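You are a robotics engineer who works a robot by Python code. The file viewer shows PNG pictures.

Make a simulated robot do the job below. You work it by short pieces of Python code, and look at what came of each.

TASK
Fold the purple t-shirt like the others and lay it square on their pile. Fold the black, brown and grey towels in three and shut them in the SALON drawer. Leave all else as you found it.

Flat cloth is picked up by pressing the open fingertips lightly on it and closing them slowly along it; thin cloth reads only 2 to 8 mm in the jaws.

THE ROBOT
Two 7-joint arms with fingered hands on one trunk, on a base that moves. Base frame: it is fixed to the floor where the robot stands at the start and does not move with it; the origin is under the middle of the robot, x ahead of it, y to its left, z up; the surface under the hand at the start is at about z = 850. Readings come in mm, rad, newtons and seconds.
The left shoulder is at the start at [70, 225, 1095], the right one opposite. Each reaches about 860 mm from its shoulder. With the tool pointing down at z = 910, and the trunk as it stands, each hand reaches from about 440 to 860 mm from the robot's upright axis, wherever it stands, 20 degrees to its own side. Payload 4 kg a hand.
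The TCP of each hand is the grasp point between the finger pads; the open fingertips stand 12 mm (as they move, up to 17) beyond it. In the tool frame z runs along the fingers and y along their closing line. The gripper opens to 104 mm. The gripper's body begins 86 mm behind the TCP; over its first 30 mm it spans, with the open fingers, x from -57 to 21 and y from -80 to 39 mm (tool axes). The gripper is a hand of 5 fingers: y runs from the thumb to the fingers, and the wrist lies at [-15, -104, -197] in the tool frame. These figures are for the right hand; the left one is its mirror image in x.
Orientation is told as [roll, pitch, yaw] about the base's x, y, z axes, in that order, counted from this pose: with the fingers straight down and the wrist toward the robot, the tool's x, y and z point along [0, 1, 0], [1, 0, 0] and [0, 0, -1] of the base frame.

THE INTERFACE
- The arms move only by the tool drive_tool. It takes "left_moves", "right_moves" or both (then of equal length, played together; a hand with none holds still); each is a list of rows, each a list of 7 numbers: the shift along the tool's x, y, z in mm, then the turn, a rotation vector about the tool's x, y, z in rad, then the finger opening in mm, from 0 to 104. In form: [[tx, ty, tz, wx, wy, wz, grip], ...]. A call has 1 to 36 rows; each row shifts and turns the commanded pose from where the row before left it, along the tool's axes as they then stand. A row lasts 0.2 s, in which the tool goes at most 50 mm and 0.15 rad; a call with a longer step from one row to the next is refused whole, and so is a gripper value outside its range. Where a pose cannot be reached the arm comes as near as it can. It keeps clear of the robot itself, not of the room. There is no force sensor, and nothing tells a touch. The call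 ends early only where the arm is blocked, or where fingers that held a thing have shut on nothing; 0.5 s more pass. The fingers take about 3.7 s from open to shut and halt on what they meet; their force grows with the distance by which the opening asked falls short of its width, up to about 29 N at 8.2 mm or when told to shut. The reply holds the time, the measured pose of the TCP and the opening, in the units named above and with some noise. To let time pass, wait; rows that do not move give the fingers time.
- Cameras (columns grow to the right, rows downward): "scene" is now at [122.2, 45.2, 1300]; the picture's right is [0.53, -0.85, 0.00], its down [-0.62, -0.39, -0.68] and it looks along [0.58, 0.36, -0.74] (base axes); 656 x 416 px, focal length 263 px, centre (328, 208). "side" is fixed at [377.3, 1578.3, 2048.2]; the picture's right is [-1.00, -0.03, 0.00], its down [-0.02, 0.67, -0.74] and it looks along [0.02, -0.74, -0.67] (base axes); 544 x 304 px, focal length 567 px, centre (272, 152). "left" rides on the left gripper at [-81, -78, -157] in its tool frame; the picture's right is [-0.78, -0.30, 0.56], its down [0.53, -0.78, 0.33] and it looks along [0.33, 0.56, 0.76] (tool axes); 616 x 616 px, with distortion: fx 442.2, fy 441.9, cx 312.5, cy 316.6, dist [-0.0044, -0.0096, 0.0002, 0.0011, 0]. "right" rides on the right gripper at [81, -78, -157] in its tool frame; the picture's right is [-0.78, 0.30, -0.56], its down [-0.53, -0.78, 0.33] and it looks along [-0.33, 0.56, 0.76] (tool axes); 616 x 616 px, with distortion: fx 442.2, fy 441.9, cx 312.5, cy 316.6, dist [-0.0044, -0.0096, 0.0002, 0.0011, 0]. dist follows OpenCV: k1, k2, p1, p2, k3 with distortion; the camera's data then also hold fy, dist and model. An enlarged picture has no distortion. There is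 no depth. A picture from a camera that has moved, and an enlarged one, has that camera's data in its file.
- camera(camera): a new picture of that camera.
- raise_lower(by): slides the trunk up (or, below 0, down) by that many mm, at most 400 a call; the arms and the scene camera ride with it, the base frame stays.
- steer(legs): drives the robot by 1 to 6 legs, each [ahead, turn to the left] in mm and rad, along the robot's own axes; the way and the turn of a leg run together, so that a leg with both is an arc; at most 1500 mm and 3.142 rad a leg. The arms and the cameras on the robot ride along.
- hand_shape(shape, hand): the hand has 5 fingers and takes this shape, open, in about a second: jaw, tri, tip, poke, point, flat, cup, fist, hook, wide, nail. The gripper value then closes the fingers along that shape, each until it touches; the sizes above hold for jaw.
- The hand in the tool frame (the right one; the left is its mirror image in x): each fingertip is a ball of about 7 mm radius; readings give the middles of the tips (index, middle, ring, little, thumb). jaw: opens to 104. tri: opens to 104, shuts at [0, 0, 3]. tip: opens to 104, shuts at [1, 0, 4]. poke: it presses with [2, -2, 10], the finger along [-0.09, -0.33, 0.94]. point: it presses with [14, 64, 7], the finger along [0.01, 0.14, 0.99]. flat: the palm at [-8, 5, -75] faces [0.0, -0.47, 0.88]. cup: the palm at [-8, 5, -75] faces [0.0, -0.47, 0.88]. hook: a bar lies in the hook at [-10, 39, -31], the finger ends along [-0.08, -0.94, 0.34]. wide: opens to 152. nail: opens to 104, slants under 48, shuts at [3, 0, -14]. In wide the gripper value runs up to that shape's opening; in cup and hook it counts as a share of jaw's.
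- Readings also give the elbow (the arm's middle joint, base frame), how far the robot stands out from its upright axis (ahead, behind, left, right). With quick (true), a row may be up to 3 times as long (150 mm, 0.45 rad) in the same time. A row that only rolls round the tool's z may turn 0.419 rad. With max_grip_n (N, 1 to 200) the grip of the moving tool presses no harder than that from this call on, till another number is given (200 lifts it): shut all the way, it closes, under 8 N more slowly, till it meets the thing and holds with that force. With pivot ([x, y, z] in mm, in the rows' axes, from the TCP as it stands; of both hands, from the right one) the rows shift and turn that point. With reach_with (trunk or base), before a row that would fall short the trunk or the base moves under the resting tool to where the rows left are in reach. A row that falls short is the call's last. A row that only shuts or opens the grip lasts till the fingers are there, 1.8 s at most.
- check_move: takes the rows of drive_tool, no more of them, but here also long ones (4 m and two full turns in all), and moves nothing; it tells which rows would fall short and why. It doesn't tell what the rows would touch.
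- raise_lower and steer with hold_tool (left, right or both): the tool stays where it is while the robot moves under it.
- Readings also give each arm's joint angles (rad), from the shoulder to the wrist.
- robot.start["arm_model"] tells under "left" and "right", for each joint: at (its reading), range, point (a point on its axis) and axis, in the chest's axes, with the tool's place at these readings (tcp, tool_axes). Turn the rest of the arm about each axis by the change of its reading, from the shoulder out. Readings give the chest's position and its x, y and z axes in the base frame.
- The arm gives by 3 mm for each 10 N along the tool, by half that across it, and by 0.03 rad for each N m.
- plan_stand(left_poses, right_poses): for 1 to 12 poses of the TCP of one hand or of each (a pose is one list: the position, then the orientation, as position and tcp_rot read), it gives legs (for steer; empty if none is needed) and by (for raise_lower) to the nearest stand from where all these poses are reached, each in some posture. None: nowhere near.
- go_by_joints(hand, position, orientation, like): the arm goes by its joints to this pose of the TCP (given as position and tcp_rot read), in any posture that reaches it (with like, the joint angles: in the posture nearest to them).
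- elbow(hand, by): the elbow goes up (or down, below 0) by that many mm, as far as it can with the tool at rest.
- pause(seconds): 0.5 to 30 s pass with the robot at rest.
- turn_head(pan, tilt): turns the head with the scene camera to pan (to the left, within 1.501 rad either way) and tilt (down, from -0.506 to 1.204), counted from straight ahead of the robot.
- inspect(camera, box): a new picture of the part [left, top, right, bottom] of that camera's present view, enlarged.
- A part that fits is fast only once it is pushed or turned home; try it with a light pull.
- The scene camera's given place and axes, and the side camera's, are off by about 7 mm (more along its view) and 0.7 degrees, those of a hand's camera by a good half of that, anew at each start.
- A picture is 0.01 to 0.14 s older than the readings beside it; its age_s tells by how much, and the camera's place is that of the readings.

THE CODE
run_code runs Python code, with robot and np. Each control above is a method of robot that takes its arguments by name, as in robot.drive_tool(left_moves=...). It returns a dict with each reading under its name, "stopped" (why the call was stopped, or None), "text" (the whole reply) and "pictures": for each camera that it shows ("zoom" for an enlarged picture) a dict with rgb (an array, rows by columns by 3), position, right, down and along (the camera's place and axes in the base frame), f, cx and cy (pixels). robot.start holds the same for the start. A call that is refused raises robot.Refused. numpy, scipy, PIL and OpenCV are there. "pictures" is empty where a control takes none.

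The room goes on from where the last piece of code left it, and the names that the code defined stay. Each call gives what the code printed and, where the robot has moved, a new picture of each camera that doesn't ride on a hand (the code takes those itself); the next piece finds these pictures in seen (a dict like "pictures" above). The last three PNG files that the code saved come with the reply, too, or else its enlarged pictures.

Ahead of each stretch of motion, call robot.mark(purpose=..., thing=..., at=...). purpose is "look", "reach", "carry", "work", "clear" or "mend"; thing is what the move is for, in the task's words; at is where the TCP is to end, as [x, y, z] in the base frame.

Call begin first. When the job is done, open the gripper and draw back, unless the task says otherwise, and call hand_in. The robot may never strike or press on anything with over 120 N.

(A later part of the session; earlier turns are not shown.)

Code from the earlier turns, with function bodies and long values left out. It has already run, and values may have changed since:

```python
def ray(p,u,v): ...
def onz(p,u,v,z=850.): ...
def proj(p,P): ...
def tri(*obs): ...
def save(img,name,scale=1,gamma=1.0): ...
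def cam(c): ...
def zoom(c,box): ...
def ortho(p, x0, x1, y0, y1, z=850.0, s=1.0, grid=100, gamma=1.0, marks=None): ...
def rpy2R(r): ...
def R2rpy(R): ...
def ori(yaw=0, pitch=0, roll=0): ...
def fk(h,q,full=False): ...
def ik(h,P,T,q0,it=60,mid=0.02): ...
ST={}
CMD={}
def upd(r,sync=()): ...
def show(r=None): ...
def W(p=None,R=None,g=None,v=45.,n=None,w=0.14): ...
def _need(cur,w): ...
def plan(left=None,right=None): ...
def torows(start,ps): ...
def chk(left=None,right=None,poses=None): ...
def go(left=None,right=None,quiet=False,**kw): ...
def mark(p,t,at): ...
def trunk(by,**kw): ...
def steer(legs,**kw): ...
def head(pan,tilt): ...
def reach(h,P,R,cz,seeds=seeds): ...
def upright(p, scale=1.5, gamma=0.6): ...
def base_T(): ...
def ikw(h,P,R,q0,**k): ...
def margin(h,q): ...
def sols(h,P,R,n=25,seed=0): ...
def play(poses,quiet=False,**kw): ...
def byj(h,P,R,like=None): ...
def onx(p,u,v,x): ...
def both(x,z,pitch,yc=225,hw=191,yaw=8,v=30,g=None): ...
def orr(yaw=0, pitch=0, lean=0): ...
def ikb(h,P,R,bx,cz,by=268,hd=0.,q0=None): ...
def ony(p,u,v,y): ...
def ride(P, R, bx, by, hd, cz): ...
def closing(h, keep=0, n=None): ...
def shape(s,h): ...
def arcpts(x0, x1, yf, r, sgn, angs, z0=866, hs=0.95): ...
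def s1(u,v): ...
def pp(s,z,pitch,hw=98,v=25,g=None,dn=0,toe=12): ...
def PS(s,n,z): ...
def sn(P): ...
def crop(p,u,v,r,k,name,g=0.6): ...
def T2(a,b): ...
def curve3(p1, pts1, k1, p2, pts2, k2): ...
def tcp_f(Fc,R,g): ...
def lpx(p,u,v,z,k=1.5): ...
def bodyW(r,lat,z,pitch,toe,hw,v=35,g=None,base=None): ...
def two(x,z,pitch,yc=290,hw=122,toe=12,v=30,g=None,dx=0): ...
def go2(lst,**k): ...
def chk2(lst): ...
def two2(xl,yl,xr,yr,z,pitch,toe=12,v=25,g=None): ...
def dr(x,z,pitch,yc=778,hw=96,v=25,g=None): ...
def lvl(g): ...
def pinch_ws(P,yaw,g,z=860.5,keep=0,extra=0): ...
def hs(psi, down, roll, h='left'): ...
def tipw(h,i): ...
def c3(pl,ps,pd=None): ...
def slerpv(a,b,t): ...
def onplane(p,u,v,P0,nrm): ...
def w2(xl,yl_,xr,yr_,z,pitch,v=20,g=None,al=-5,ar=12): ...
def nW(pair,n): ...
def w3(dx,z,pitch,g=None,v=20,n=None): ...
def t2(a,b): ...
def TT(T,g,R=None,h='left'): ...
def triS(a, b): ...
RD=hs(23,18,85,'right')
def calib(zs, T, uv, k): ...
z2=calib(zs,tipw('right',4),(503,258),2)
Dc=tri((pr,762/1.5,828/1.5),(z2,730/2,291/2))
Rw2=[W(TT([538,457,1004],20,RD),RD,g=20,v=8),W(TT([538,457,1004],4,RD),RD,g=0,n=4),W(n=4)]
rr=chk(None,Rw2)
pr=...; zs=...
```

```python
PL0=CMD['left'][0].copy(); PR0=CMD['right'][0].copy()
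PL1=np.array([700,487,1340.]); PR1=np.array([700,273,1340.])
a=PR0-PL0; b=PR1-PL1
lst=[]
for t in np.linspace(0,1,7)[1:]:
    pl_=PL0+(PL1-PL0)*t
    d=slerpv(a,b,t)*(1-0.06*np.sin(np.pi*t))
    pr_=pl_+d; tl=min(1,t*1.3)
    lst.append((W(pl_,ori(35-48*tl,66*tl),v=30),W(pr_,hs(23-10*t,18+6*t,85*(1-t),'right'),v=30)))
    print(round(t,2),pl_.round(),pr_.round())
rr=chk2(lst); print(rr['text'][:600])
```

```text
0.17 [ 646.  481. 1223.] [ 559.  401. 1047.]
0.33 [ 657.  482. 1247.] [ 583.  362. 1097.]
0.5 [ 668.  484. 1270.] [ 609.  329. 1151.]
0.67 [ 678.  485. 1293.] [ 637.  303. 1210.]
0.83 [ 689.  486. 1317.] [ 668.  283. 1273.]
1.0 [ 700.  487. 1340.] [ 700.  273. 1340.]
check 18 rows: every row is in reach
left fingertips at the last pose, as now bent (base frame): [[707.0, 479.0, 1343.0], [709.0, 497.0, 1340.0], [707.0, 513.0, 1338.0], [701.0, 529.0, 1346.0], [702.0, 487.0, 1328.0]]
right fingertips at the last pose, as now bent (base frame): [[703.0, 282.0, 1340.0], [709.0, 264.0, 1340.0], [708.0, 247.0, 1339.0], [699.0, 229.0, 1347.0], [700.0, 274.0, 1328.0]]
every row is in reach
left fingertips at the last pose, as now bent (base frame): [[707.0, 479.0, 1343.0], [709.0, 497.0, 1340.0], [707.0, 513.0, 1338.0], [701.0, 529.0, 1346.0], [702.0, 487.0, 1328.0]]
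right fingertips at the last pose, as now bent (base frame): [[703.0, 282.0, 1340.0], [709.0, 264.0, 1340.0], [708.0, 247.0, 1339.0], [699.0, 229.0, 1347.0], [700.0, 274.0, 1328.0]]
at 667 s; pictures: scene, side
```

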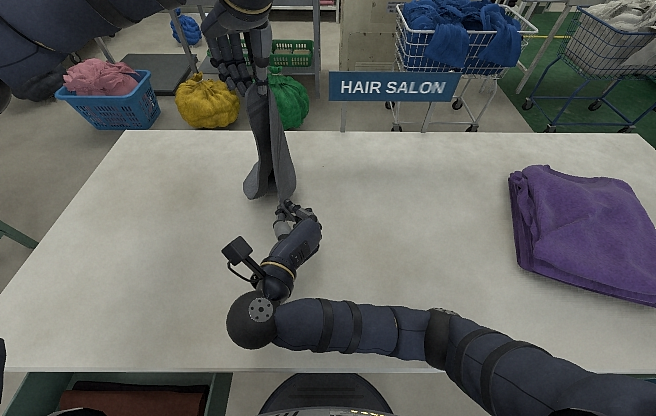

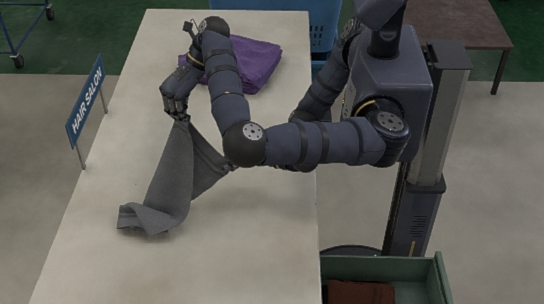

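```python
mark('carry','grey towel',[700,487,1395])
r=go2(lst); print(ST['left_fingertips'],ST['right_fingertips'])
trunk(55)
```

```text
left [ 701.6  486.5 1339.1] rpy [ -0.17 -65.72 -12.78] gap 0.0 q [1.953, 0.887, -1.672, 2.128, 0.073, -1.011, 1.663] elbow [367.0, 837.0, 1307.0]
right [ 701.1  273.7 1339.6] rpy [  0.23 -66.    12.61] gap 0.0 q [1.302, 0.67, -0.901, 2.119, 0.075, -1.121, 1.084] elbow [423.0, -49.0, 1165.0]
t 671.3 base [89.3, 369.5, 0.003] chest [89.7, 367.8, 1224.7]
[[-7.1, 7.0, 5.0], [12.7, 3.5, 6.2], [27.0, -0.9, -0.2], [41.3, 1.9, -12.3], [-0.5, -8.8, 5.0]] [[8.4, 2.2, 4.2], [-11.8, 3.0, 4.6], [-27.6, -0.1, 0.9], [-43.3, 1.9, -13.2], [1.4, -10.8, 4.3]]
left [ 702.   485.8 1392.5] rpy [ -0.17 -65.6  -12.78] gap 0.0 q [1.962, 0.885, -1.681, 2.128, 0.073, -1.014, 1.67] elbow [367.0, 836.0, 1362.0]
right [ 701.3  273.4 1393.7] rpy [  0.63 -66.    12.32] gap 0.0 q [1.318, 0.681, -0.918, 2.121, 0.075, -1.121, 1.103] elbow [422.0, -52.0, 1223.0]
t 672.6 base [89.3, 369.5, 0.003] chest [90.3, 367.8, 1278.3]
at 673 s; pictures: scene, side
```

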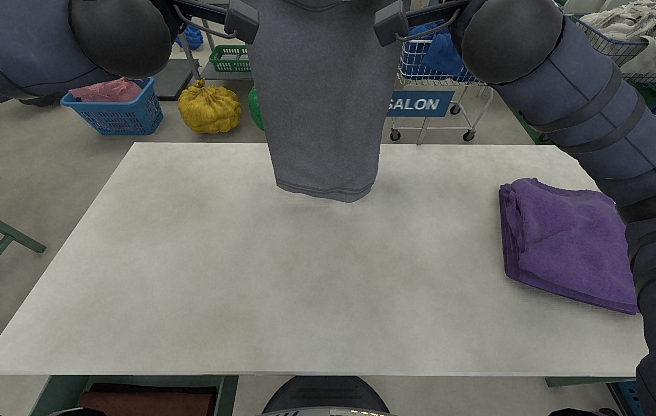

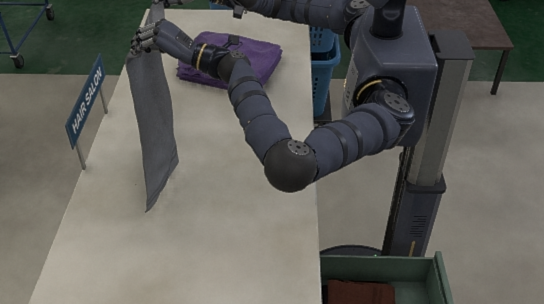

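```python
p=cam('scene'); save(p,'a.png',2,0.7); save(np.hstack([cam('left')['rgb'],cam('right')['rgb']]),'b.png',1,0.7); s=cam('side'); save(s,'c.png',2,0.8)
```

```text
at 675 s; pictures: a.png, b.png, c.png
```

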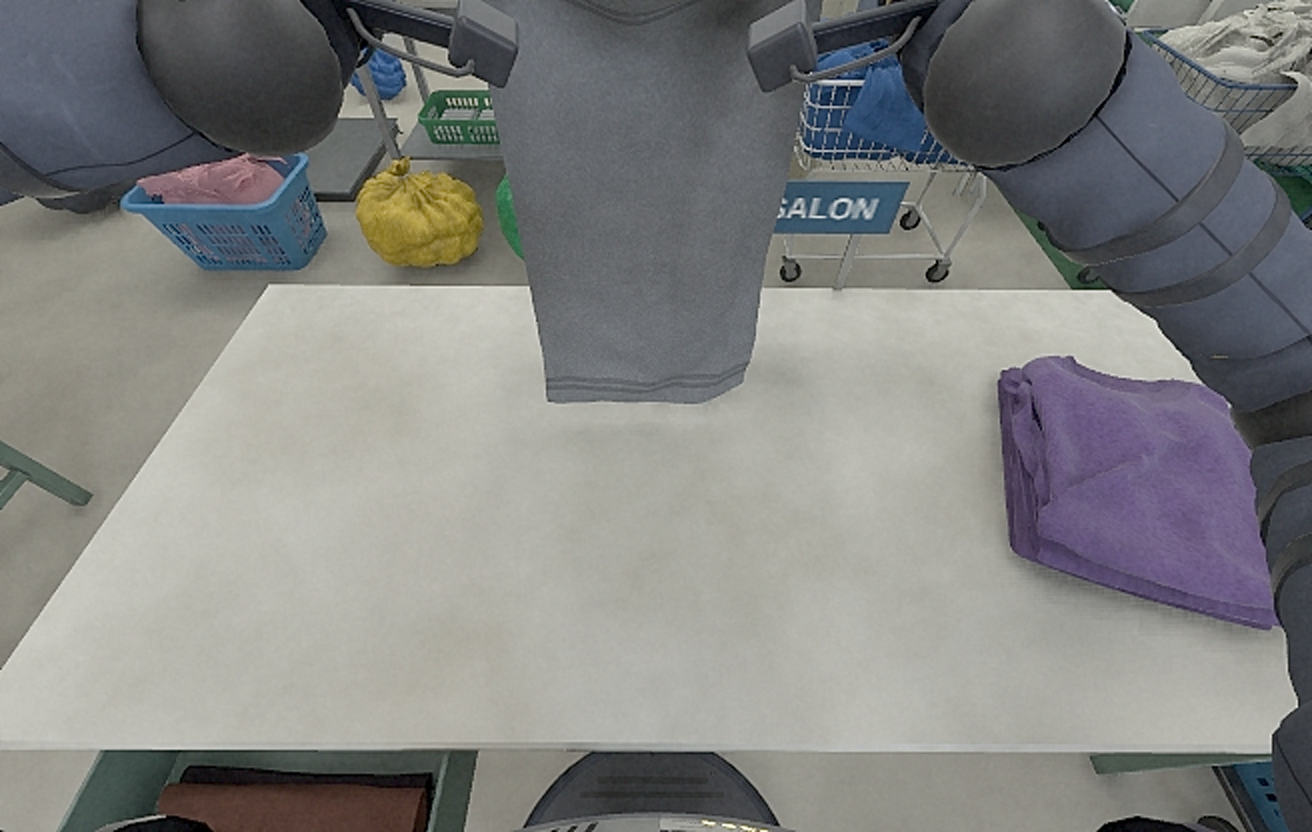

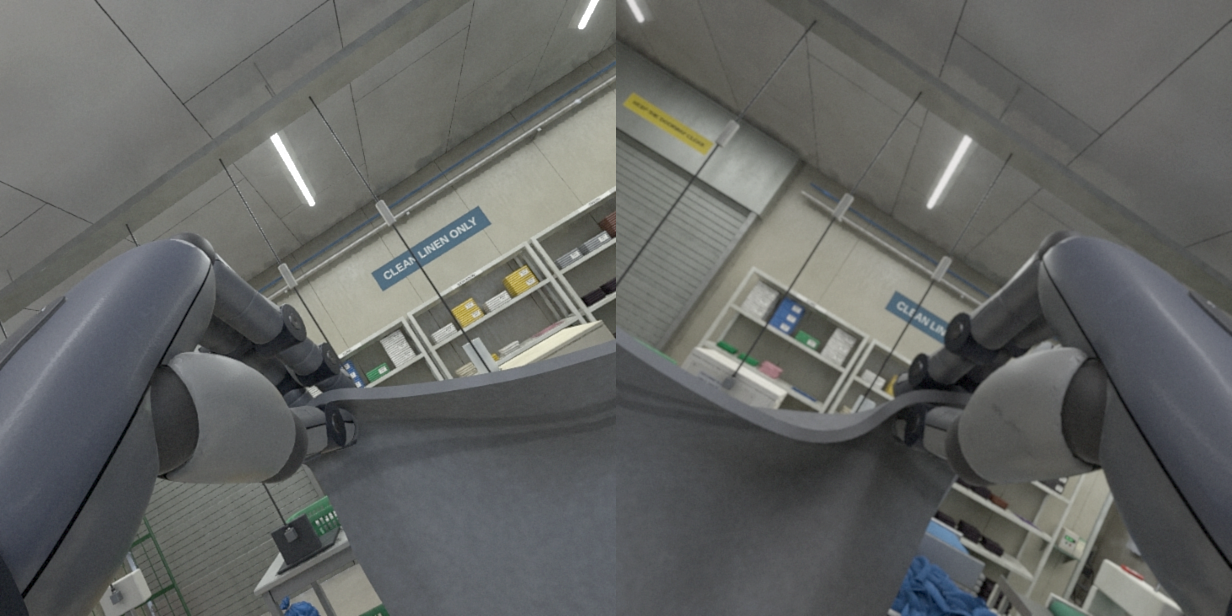

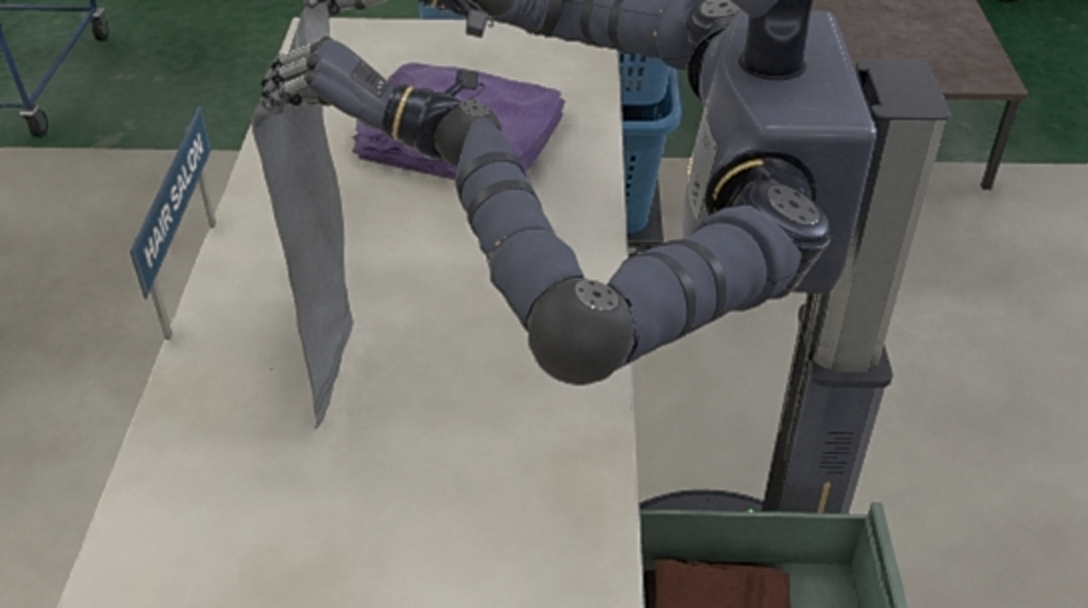

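```python
s2=dict(s); s2['position']=np.array(s['position'])+np.array([-2,-15,0])
print(tri((p,548/2,402/2),(s2,317/2,429/2)))
for u,v in [(548,402),(700,402),(743,383)]: print(onx(p,u/2,v/2,700).round())
k=dict(yc=380,hw=112,toe=13)
lst=[two(790,1390,66,v=22,**k),two(850,1385,66,v=15,**k),two(875,1380,66,v=8,**k)]
lst2=[two(853,1360,66,v=18,**k),two(790,1310,64,v=25,**k),two(720,1240,62,**k),two(485,998,58,**k)]
print(chk2(lst+lst2)['text'][:400])
```

```text
(array([710.7 , 525.74, 875.06]), [6.3, 6.3])
[700. 526. 879.]
[700. 305. 879.]
[700. 248. 922.]
check 36 rows: every row is in reach
left fingertips at the last pose, as now bent (base frame): [[492.0, 484.0, 1002.0], [496.0, 503.0, 999.0], [492.0, 519.0, 998.0], [487.0, 536.0, 1006.0], [486.0, 493.0, 988.0]]
right fingertips at the last pose, as now bent (base frame): [[487.0, 274.0, 998.0], [493.0, 256.0, 999.0], [492.0, 238.0, 998.0], [485.0, 221.0, 1007.0], [483.0, 266.0, 988.0]]
every row is in reach
left fingertips at the last pose, as now bent (base frame): [[492.0, 484.0, 1002.0], [496.0, 503.0, 999.0], [492.0, 519.0, 998.0], [487.0, 536.0, 1006.0], [486.0, 493.0, 988.0]]
right fingertips at the last pose, as now bent (base frame): [[487.0, 274.0, 998.0], [493.0, 256.0, 999.0], [492.0, 238.0, 998.0], [485.0, 221.0, 1007.0], [483.0, 266.0, 988.0]]
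at 675 s; pictures: scene, side
```

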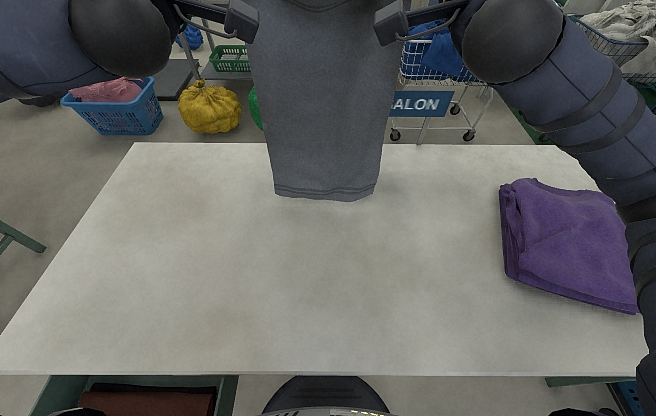

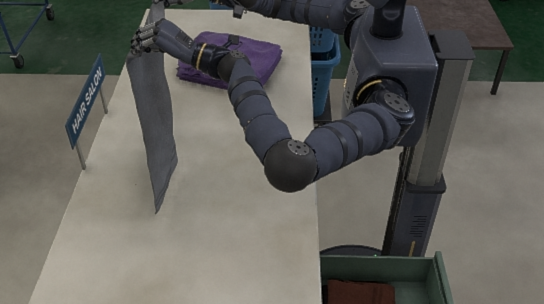

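```python
mark('work','grey towel',[485,492,998])
r=go2(lst); r=go2(lst2)
print(ST['left_fingertips'],ST['right_fingertips'])
p=cam('scene'); save(ortho(p,380,980,120,640,855,1.6,50,0.8),'a.png',1,1); save(zoom('side',[80,120,280,250]),'b.png',2,0.8)
```

```text
left [ 874.1  492.  1381.5] rpy [  0.11 -66.12 -13.12] gap 0.0 q [1.805, 0.613, -1.669, 1.428, -0.129, -0.599, 1.796] elbow [433.0, 767.0, 1342.0]
right [ 874.8  268.9 1380.4] rpy [ -0.57 -65.89  13.41] gap 0.0 q [1.363, 0.459, -0.951, 1.419, 0.002, -0.62, 1.052] elbow [460.0, 12.0, 1228.0]
t 678.7 base [89.3, 369.5, 0.003] chest [89.8, 367.9, 1279.2]
left [486.1 493.  998.2] rpy [  0.4  -58.33 -13.18] gap 0.0 q [0.915, 0.881, -2.15, 2.323, -1.211, -1.604, 1.913] elbow [328.0, 837.0, 1135.0]
right [483.8 265.3 998.2] rpy [ -0.8  -58.21  13.58] gap 0.0 q [0.084, 0.862, -1.229, 2.316, -1.367, -1.101, 1.682] elbow [186.0, -95.0, 1052.0]
t 683.6 base [89.4, 369.5, 0.003] chest [89.3, 367.8, 1279.7]
[[-5.7, 6.8, 5.7], [12.7, 3.5, 6.2], [27.0, -0.9, -0.2], [41.3, 1.9, -12.3], [-0.5, -8.8, 5.0]] [[8.4, 2.2, 4.2], [-11.8, 3.0, 4.6], [-27.6, -0.1, 0.9], [-43.3, 1.9, -13.2], [1.4, -10.8, 4.3]]
at 684 s; pictures: scene, side, a.png, b.png
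```

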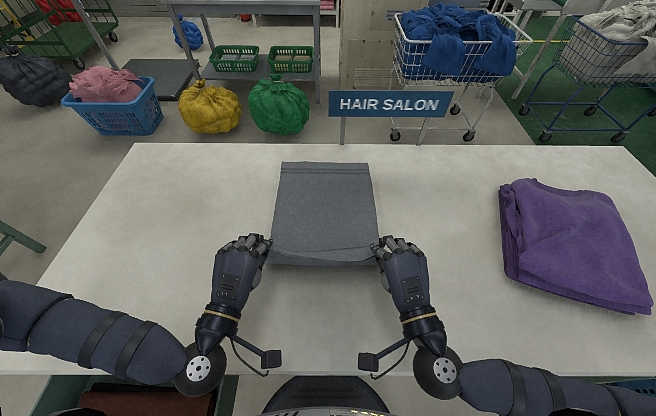

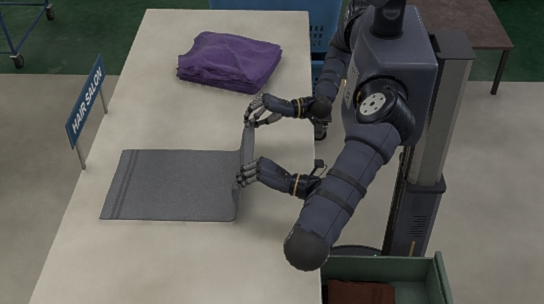

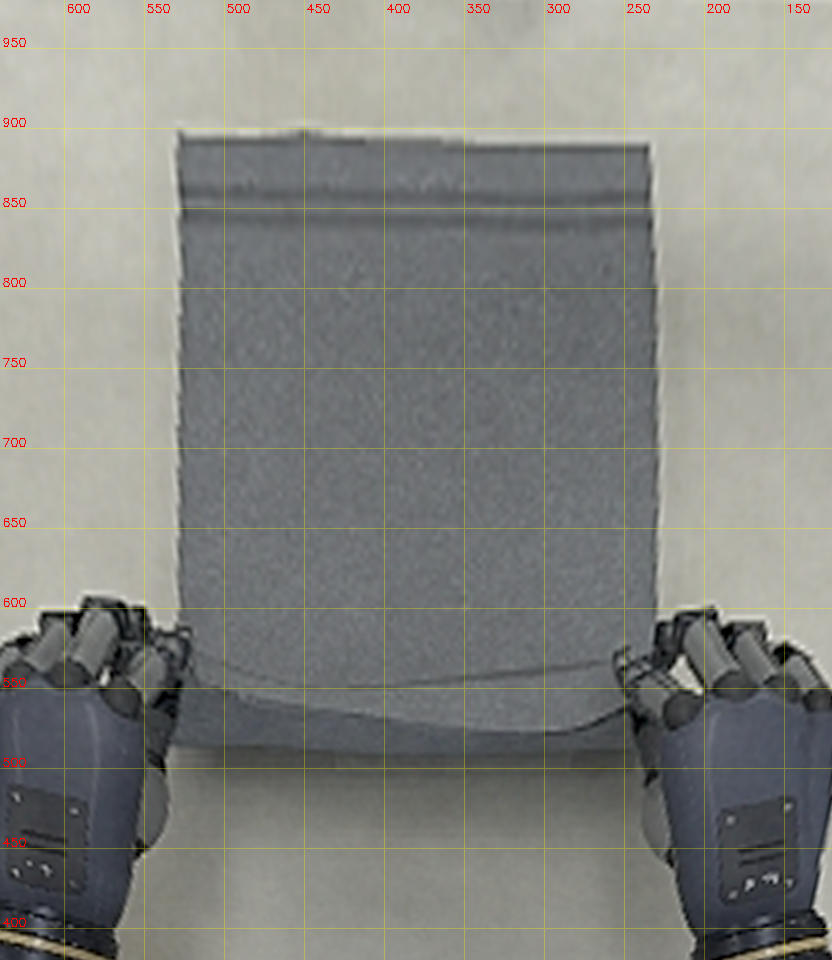

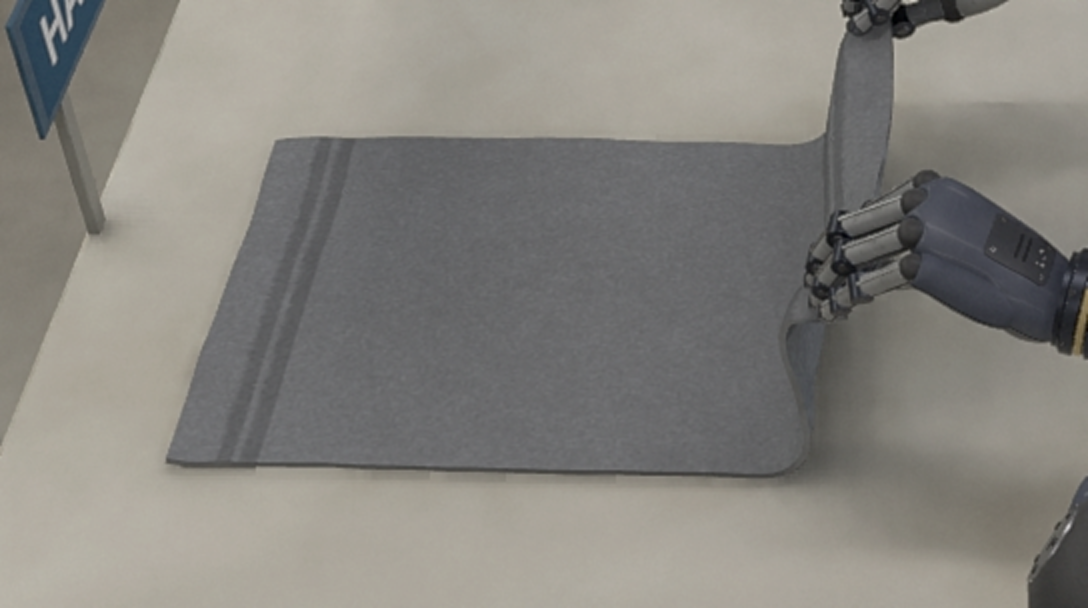

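```python
lst=[two2(528,492,524,268,1003,50,v=22),two2(585,492,578,268,986,36,v=22),two2(626,492,616,268,946,22,v=20),two2(650,492,638,268,905,12,v=16),two2(668,493,655,267,883,8,v=12)]
rr=chk2(lst); print(rr['text'][:100])
if 'every row' in rr['text']:
    mark('work','grey towel',[668,493,883])
    r=go2(lst)
    print(ST['left_fingertips'],ST['right_fingertips'])
    p=cam('scene'); save(ortho(p,450,950,130,630,858,1.8,50,0.8),'a.png',1,1); save(zoom('side',[80,120,280,250]),'b.png',2,0.8); save(np.hstack([cam('left')['rgb'],cam('right')['rgb']]),'c.png',1,0.7)
```

```text
check 14 rows: every row is in reach
left fingertips at the last pose, as now bent (base frame): [[676.0, 486.0, 880.0], [677.0, 504.0, 879.0], [674.0, 520.0, 884.0], [679.0, 535.0, 897.0], [662.0, 495.0, 878.0]]
right fingertips at the last pose, as now bent (base frame): [[655.0, 273.0, 880.0], [661.0, 255.0, 879.0], [661.0, 237.0, 883.0], [664.0, 223.0, 897.0], [645.0, 264.0, 878.0]]
every row is in reach
left fingertips at the last pose, as now bent (base frame): [[676.0, 486.0, 88
left [670.1 493.1 884.7] rpy [ -0.23  -8.59 -12.09] gap 0.0 q [1.363, 0.654, -1.983, 1.735, 0.344, -0.813, 1.56] elbow [424.0, 780.0, 1215.0]
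right [654.6 264.2 884.1] rpy [-0.4  -8.19 12.38] gap 0.0 q [0.714, 0.613, -1.134, 1.777, 0.271, -1.063, 0.951] elbow [351.0, -31.0, 1073.0]
t 687.8 base [89.3, 369.5, 0.003] chest [89.3, 367.8, 1279.7]
[[-5.7, 6.8, 5.7], [12.3, 2.6, 5.2], [27.0, -0.9, -0.2], [41.3, 1.9, -12.3], [0.0, -9.8, 5.0]] [[8.4, 2.2, 4.2], [-11.3, 2.9, 3.9], [-27.6, -0.1, 0.9], [-43.3, 1.9, -13.2], [1.4, -10.8, 4.3]]
at 688 s; pictures: scene, side, a.png, b.png, c.png
```

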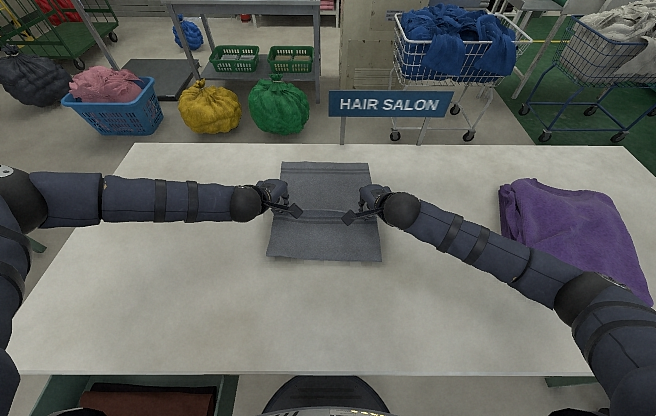

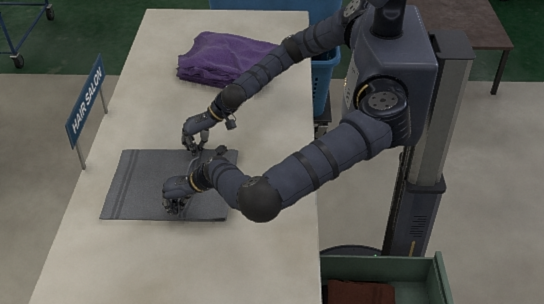

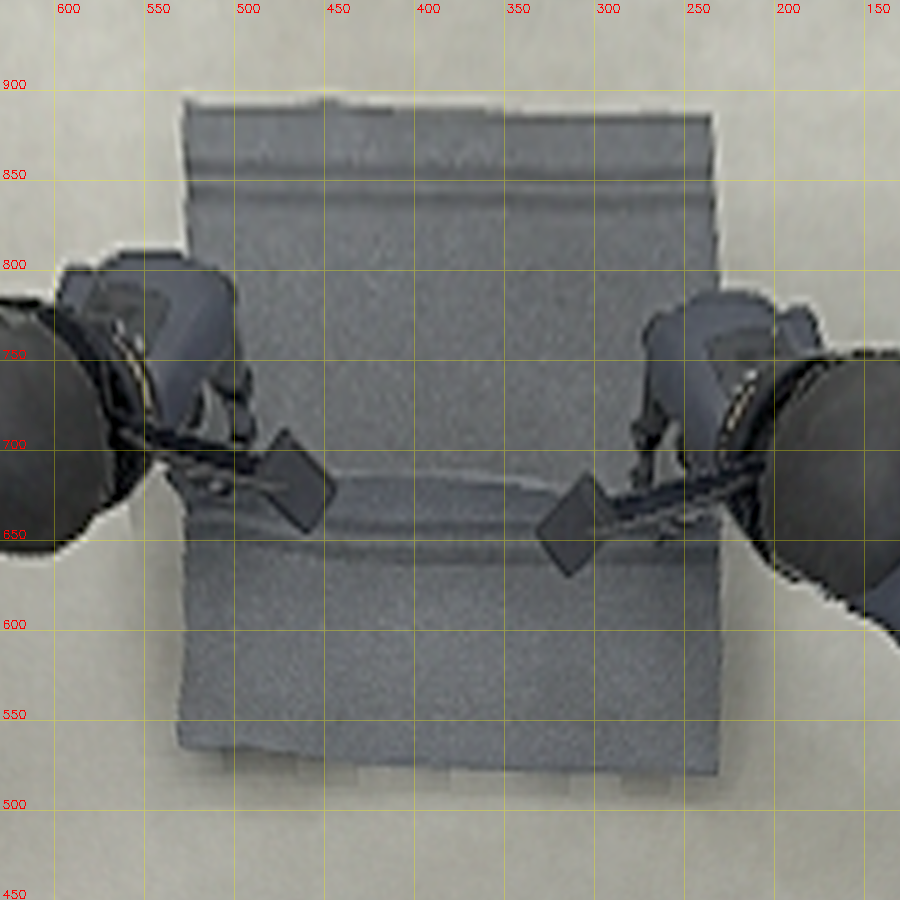

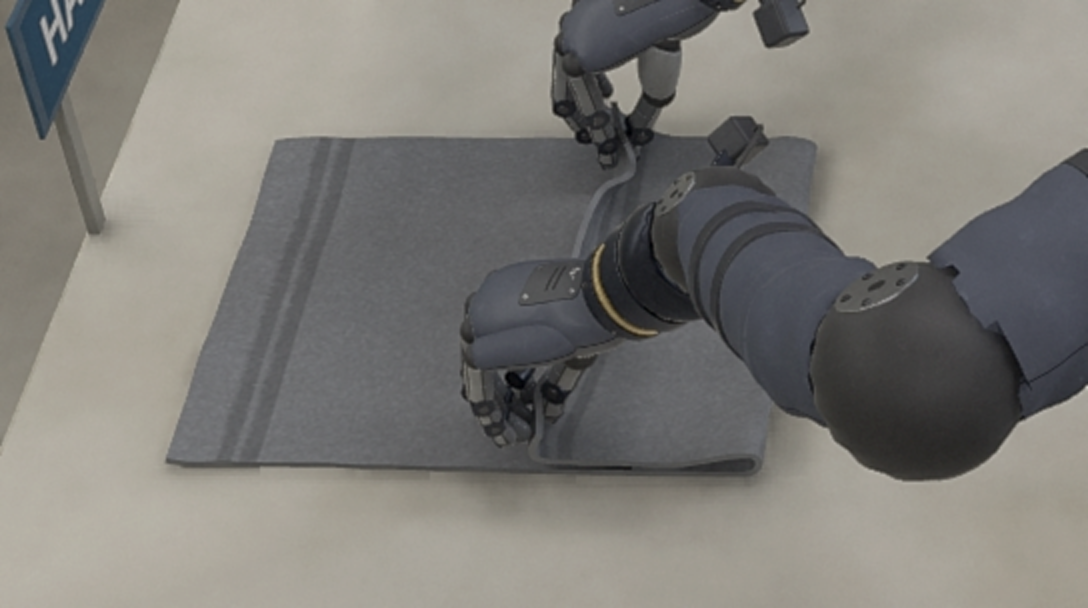

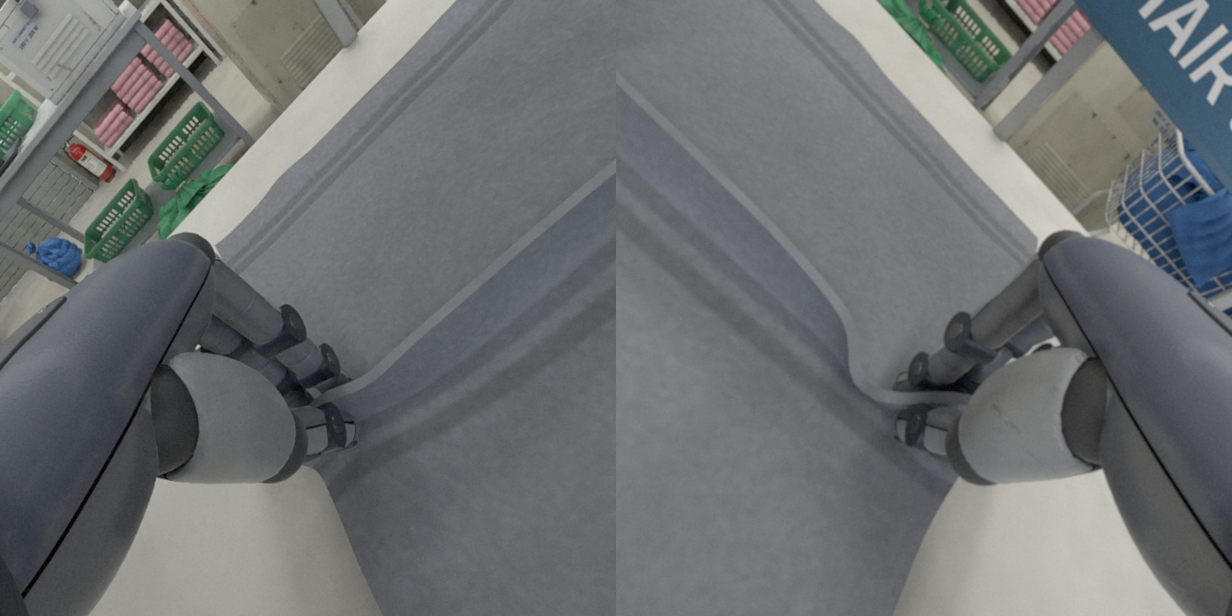

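```python
mark('work','grey towel',[670,493,882])
lst=[two2(670,493,664,266,882,8,v=9)]
go2(lst)
mark('clear','grey towel',[790,492,990])
lst=[nW(two2(682,493,676,266,882,8,g=24),4),two2(708,494,702,265,886,8,v=13,g=30),two2(730,494,726,265,915,6,v=25,g=36),w2(790,494,788,264,1005,5,v=32,g=48,al=-8,ar=8)]
rr=chk2(lst); print(rr['text'][:100])
if 'every row' in rr['text']:
    go2(lst)
    mark('reach','grey towel',[790,494,925])
    trunk(-80)
    p=cam('scene'); save(ortho(p,450,950,130,630,858,1.8,50,0.8),'a.png',1,1); pl=cam('left'); pr=cam('right'); save(pl,'b.png',1.5,0.7); save(pr,'c.png',1.5,0.7)
```

```text
left [672.1 493.  883.1] rpy [ -0.23  -8.59 -12.09] gap 0.0 q [1.36, 0.651, -1.981, 1.726, 0.344, -0.808, 1.559] elbow [425.0, 779.0, 1214.0]
right [663.9 263.2 882.9] rpy [-0.4  -8.08 12.38] gap 0.0 q [0.726, 0.602, -1.133, 1.744, 0.283, -1.047, 0.935] elbow [354.0, -28.0, 1074.0]
t 688.7 base [89.4, 369.5, 0.003] chest [89.9, 367.8, 1279.6]
check 13 rows: every row is in reach
left fingertips at the last pose, as now bent (base frame): [[797.0, 487.0, 1003.0], [796.0, 506.0, 1003.0], [794.0, 521.0, 1007.0], [798.0, 536.0, 1020.0], [781.0, 496.0, 1001.0]]
right fingertips at the last pose, as now bent (base frame): [[789.0, 271.0, 1002.0], [792.0, 252.0, 1003.0], [791.0, 235.0, 1005.0], [794.0, 220.0, 1020.0], [778.0, 262.0, 1001.0]]
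every row is in reach
left fingertips at the last pose, as now bent (base frame): [[797.0, 487.0, 10
left [ 791.1  494.2 1007.3] rpy [-0.11 -5.5  -8.19] gap 48.1 q [1.676, 0.471, -2.021, 1.356, 1.054, -0.716, 1.112] elbow [460.0, 727.0, 1302.0]
right [ 787.8  262.6 1006.4] rpy [-0.4  -5.1   8.02] gap 47.1 q [1.101, 0.414, -1.063, 1.354, 0.621, -1.171, 0.7] elbow [441.0, 27.0, 1148.0]
t 691.9 base [89.3, 369.5, 0.003] chest [89.7, 367.9, 1278.6]
left [791.2 493.8 928. ] rpy [-0.11 -5.61 -8.19] gap 48.1 q [1.676, 0.468, -2.025, 1.353, 1.052, -0.712, 1.115] elbow [461.0, 727.0, 1223.0]
right [787.6 262.5 927.4] rpy [-0.4  -5.21  8.02] gap 47.1 q [1.103, 0.415, -1.068, 1.356, 0.621, -1.168, 0.703] elbow [441.0, 26.0, 1069.0]
t 693.4 base [89.4, 369.5, 0.003] chest [89.3, 367.8, 1199.8]
at 693 s; pictures: scene, side, a.png, b.png, c.png
```

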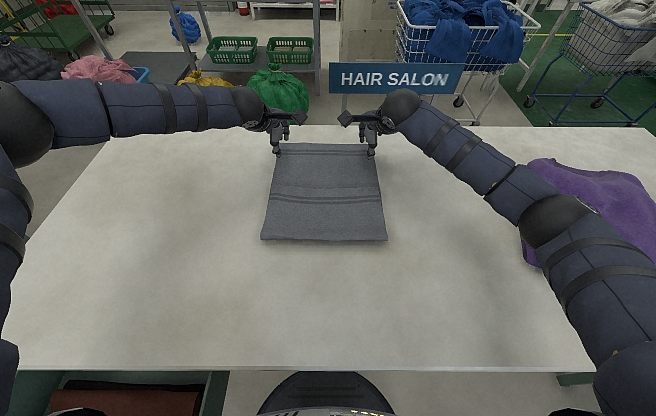

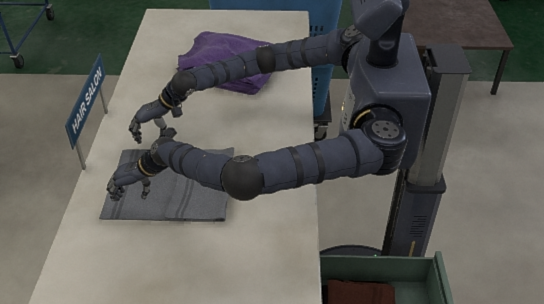

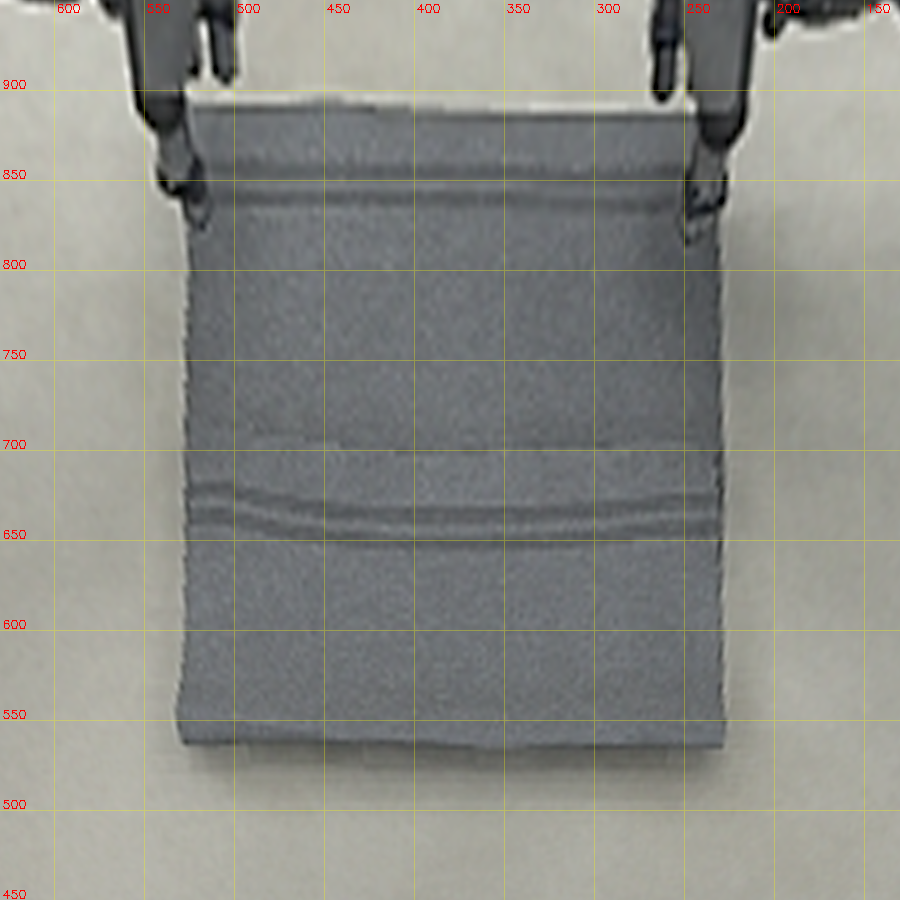

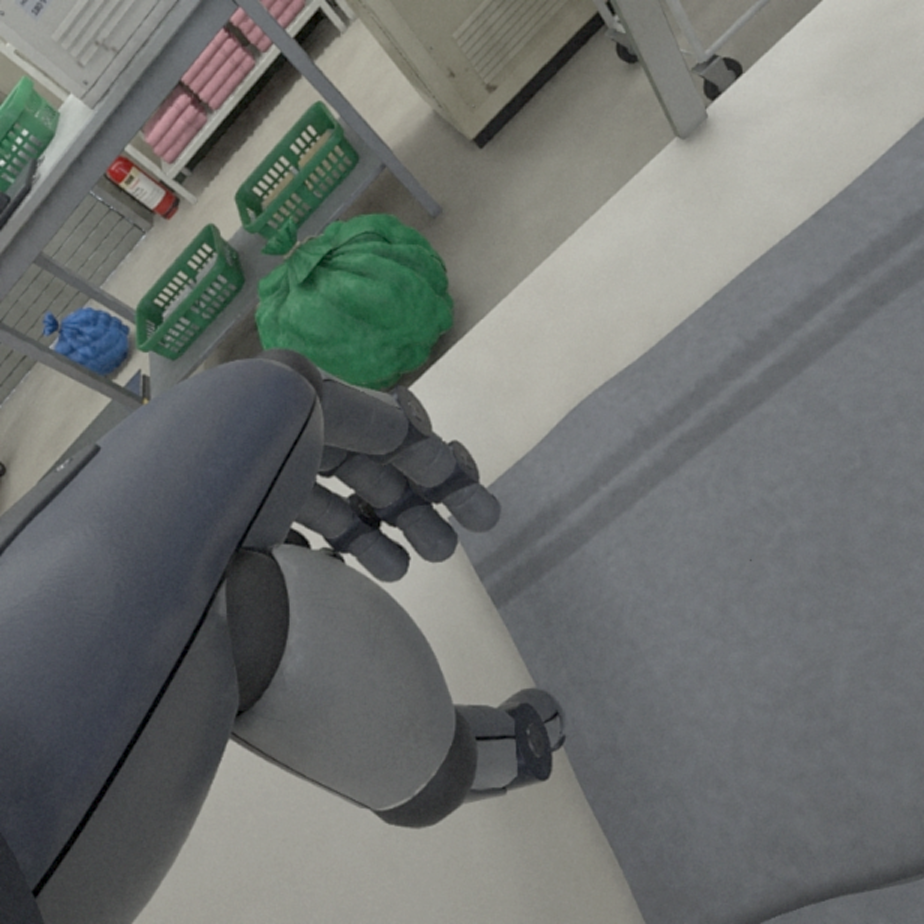

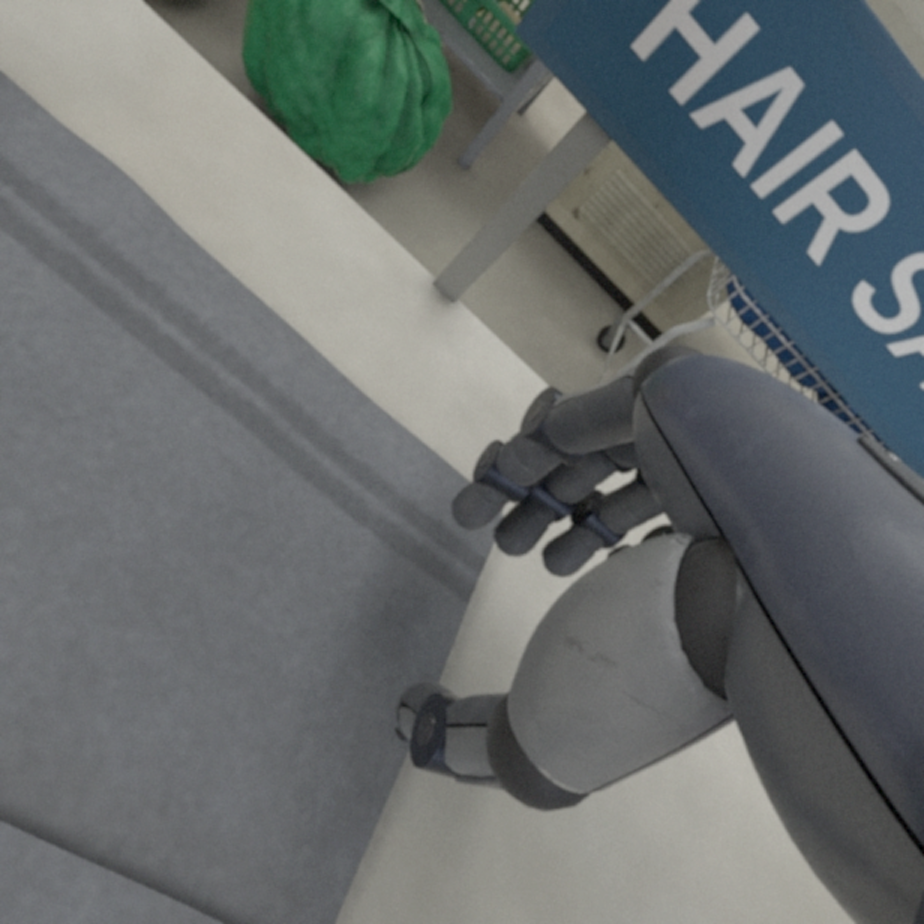

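```python
for q in [(490,485),(575,408),(720,295),(470,560),(520,655),(640,920)]: print('L',q,np.round(lpx(pl,*q,856)))
for q in [(465,478),(330,362),(135,180),(490,550),(440,680),(335,920),(225,920)]: print('R',q,onz(pr,q[0]/1.5,q[1]/1.5,856).round())
```

```text
L (490, 485) [890. 498. 856.]
L (575, 408) [892. 446. 856.]
L (720, 295) [888. 370. 856.]
L (470, 560) [864. 523. 856.]
L (520, 655) [811. 521. 856.]
L (640, 920) [716. 522. 856.]
R (465, 478) [890. 254. 856.]
R (330, 362) [889. 334. 856.]
R (135, 180) [894. 439. 856.]
R (490, 550) [866. 227. 856.]
R (440, 680) [800. 224. 856.]
R (335, 920) [715. 224. 856.]
R (225, 920) [701. 255. 856.]
at 693 s; pictures: none, as the robot has not moved
```

```python
PLp=np.array([853,489.]); PRp=np.array([853,261.]); yl,yr=-6,6; g=48
L=[W([*PLp,884],ori(yl,lvl(g)),g=g,v=25),W([*PLp,861.5],ori(yl,lvl(g)),v=8)]
Rr=[W([*PRp,884],ori(yr,lvl(g)),g=g,v=25),W([*PRp,861.5],ori(yr,lvl(g)),v=8)]
L2=pinch_ws(PLp,yl,g,z=861.5,keep=-1); R2=pinch_ws(PRp,yr,g,z=861.5,keep=-1)
rr=chk(L+L2,Rr+R2); print(rr['text'][:400])
if 'every row' in rr['text']:
    mark('reach','grey towel',[853,489,861.5])
    go(L,Rr)
    save(np.hstack([cam('left')['rgb'],cam('right')['rgb']]),'a.png',1,0.7)
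    if max(ST['left_position'][2],ST['right_position'][2])<869:
        mark('work','grey towel',[829,491,861.5])
        go(L2,R2,max_grip_n=10)
        print(ST['left_fingertips'],ST['right_fingertips'])
        save(np.hstack([cam('left')['rgb'],cam('right')['rgb']]),'b.png',1,0.7); save(zoom('side',[80,120,200,235]),'c.png',1.6,0.8)
```

```text
check 20 rows: every row is in reach
left fingertips at the last pose, as now bent (base frame): [[858.0, 483.0, 861.0], [860.0, 500.0, 860.0], [863.0, 517.0, 864.0], [865.0, 530.0, 876.0], [797.0, 495.0, 854.0]]
right fingertips at the last pose, as now bent (base frame): [[859.0, 268.0, 860.0], [860.0, 251.0, 859.0], [863.0, 234.0, 864.0], [865.0, 219.0, 876.0], [798.0, 255.0, 854.0]]
every row is in reach
left fingertips at the last pose, as now bent (base frame): [[858.0, 483.0, 861.0], [860.0, 500.0, 860.0], [863.0, 517.0, 864.0], [865.0, 530.0, 876.0], [797.0, 495.0, 854.0]]
right fingertips at the last pose, as now bent (base frame): [[859.0, 268.0, 860.0], [860.0, 251.0, 859.0], [863.0, 234.0, 864.0], [865.0, 219.0, 876.0], [798.0, 255.0, 854.0]]
left [851.9 489.3 864. ] rpy [-0.11 -2.18 -6.02] gap 48.4 q [1.464, 0.225, -1.939, 0.782, 1.321, -0.635, 0.724] elbow [482.0, 649.0, 1158.0]
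right [852.1 262.  865.2] rpy [ 0.11 -2.01  6.42] gap 47.7 q [1.15, 0.175, -1.056, 0.766, 0.686, -0.927, 0.482] elbow [464.0, 103.0, 1075.0]
t 695.3 base [89.3, 369.5, 0.003] chest [87.8, 367.7, 1200.1]
left [827.8 491.1 862.8] rpy [ 0.   -6.47 -6.07] gap 12.8 q [1.522, 0.332, -2.04, 1.065, 1.03, -0.593, 1.107] elbow [476.0, 684.0, 1176.0]
right [829.  260.1 863.4] rpy [ 0.23 -6.82  6.3 ] gap 12.6 q [1.066, 0.307, -1.094, 1.056, 0.567, -0.935, 0.667] elbow [445.0, 61.0, 1054.0]
t 698.4 base [89.3, 369.5, 0.003] chest [88.7, 367.9, 1200.4]
[[-5.4, 12.2, 2.5], [10.6, 11.6, 2.9], [28.1, 9.3, -0.9], [42.0, 11.0, -11.2], [-1.2, -6.0, 0.5]] [[5.9, 12.7, 3.1], [-10.4, 12.3, 2.2], [-28.7, 9.4, 0.4], [-43.7, 9.8, -11.2], [1.4, -5.9, -0.5]]
at 698 s; pictures: scene, side, a.png, b.png, c.png
```

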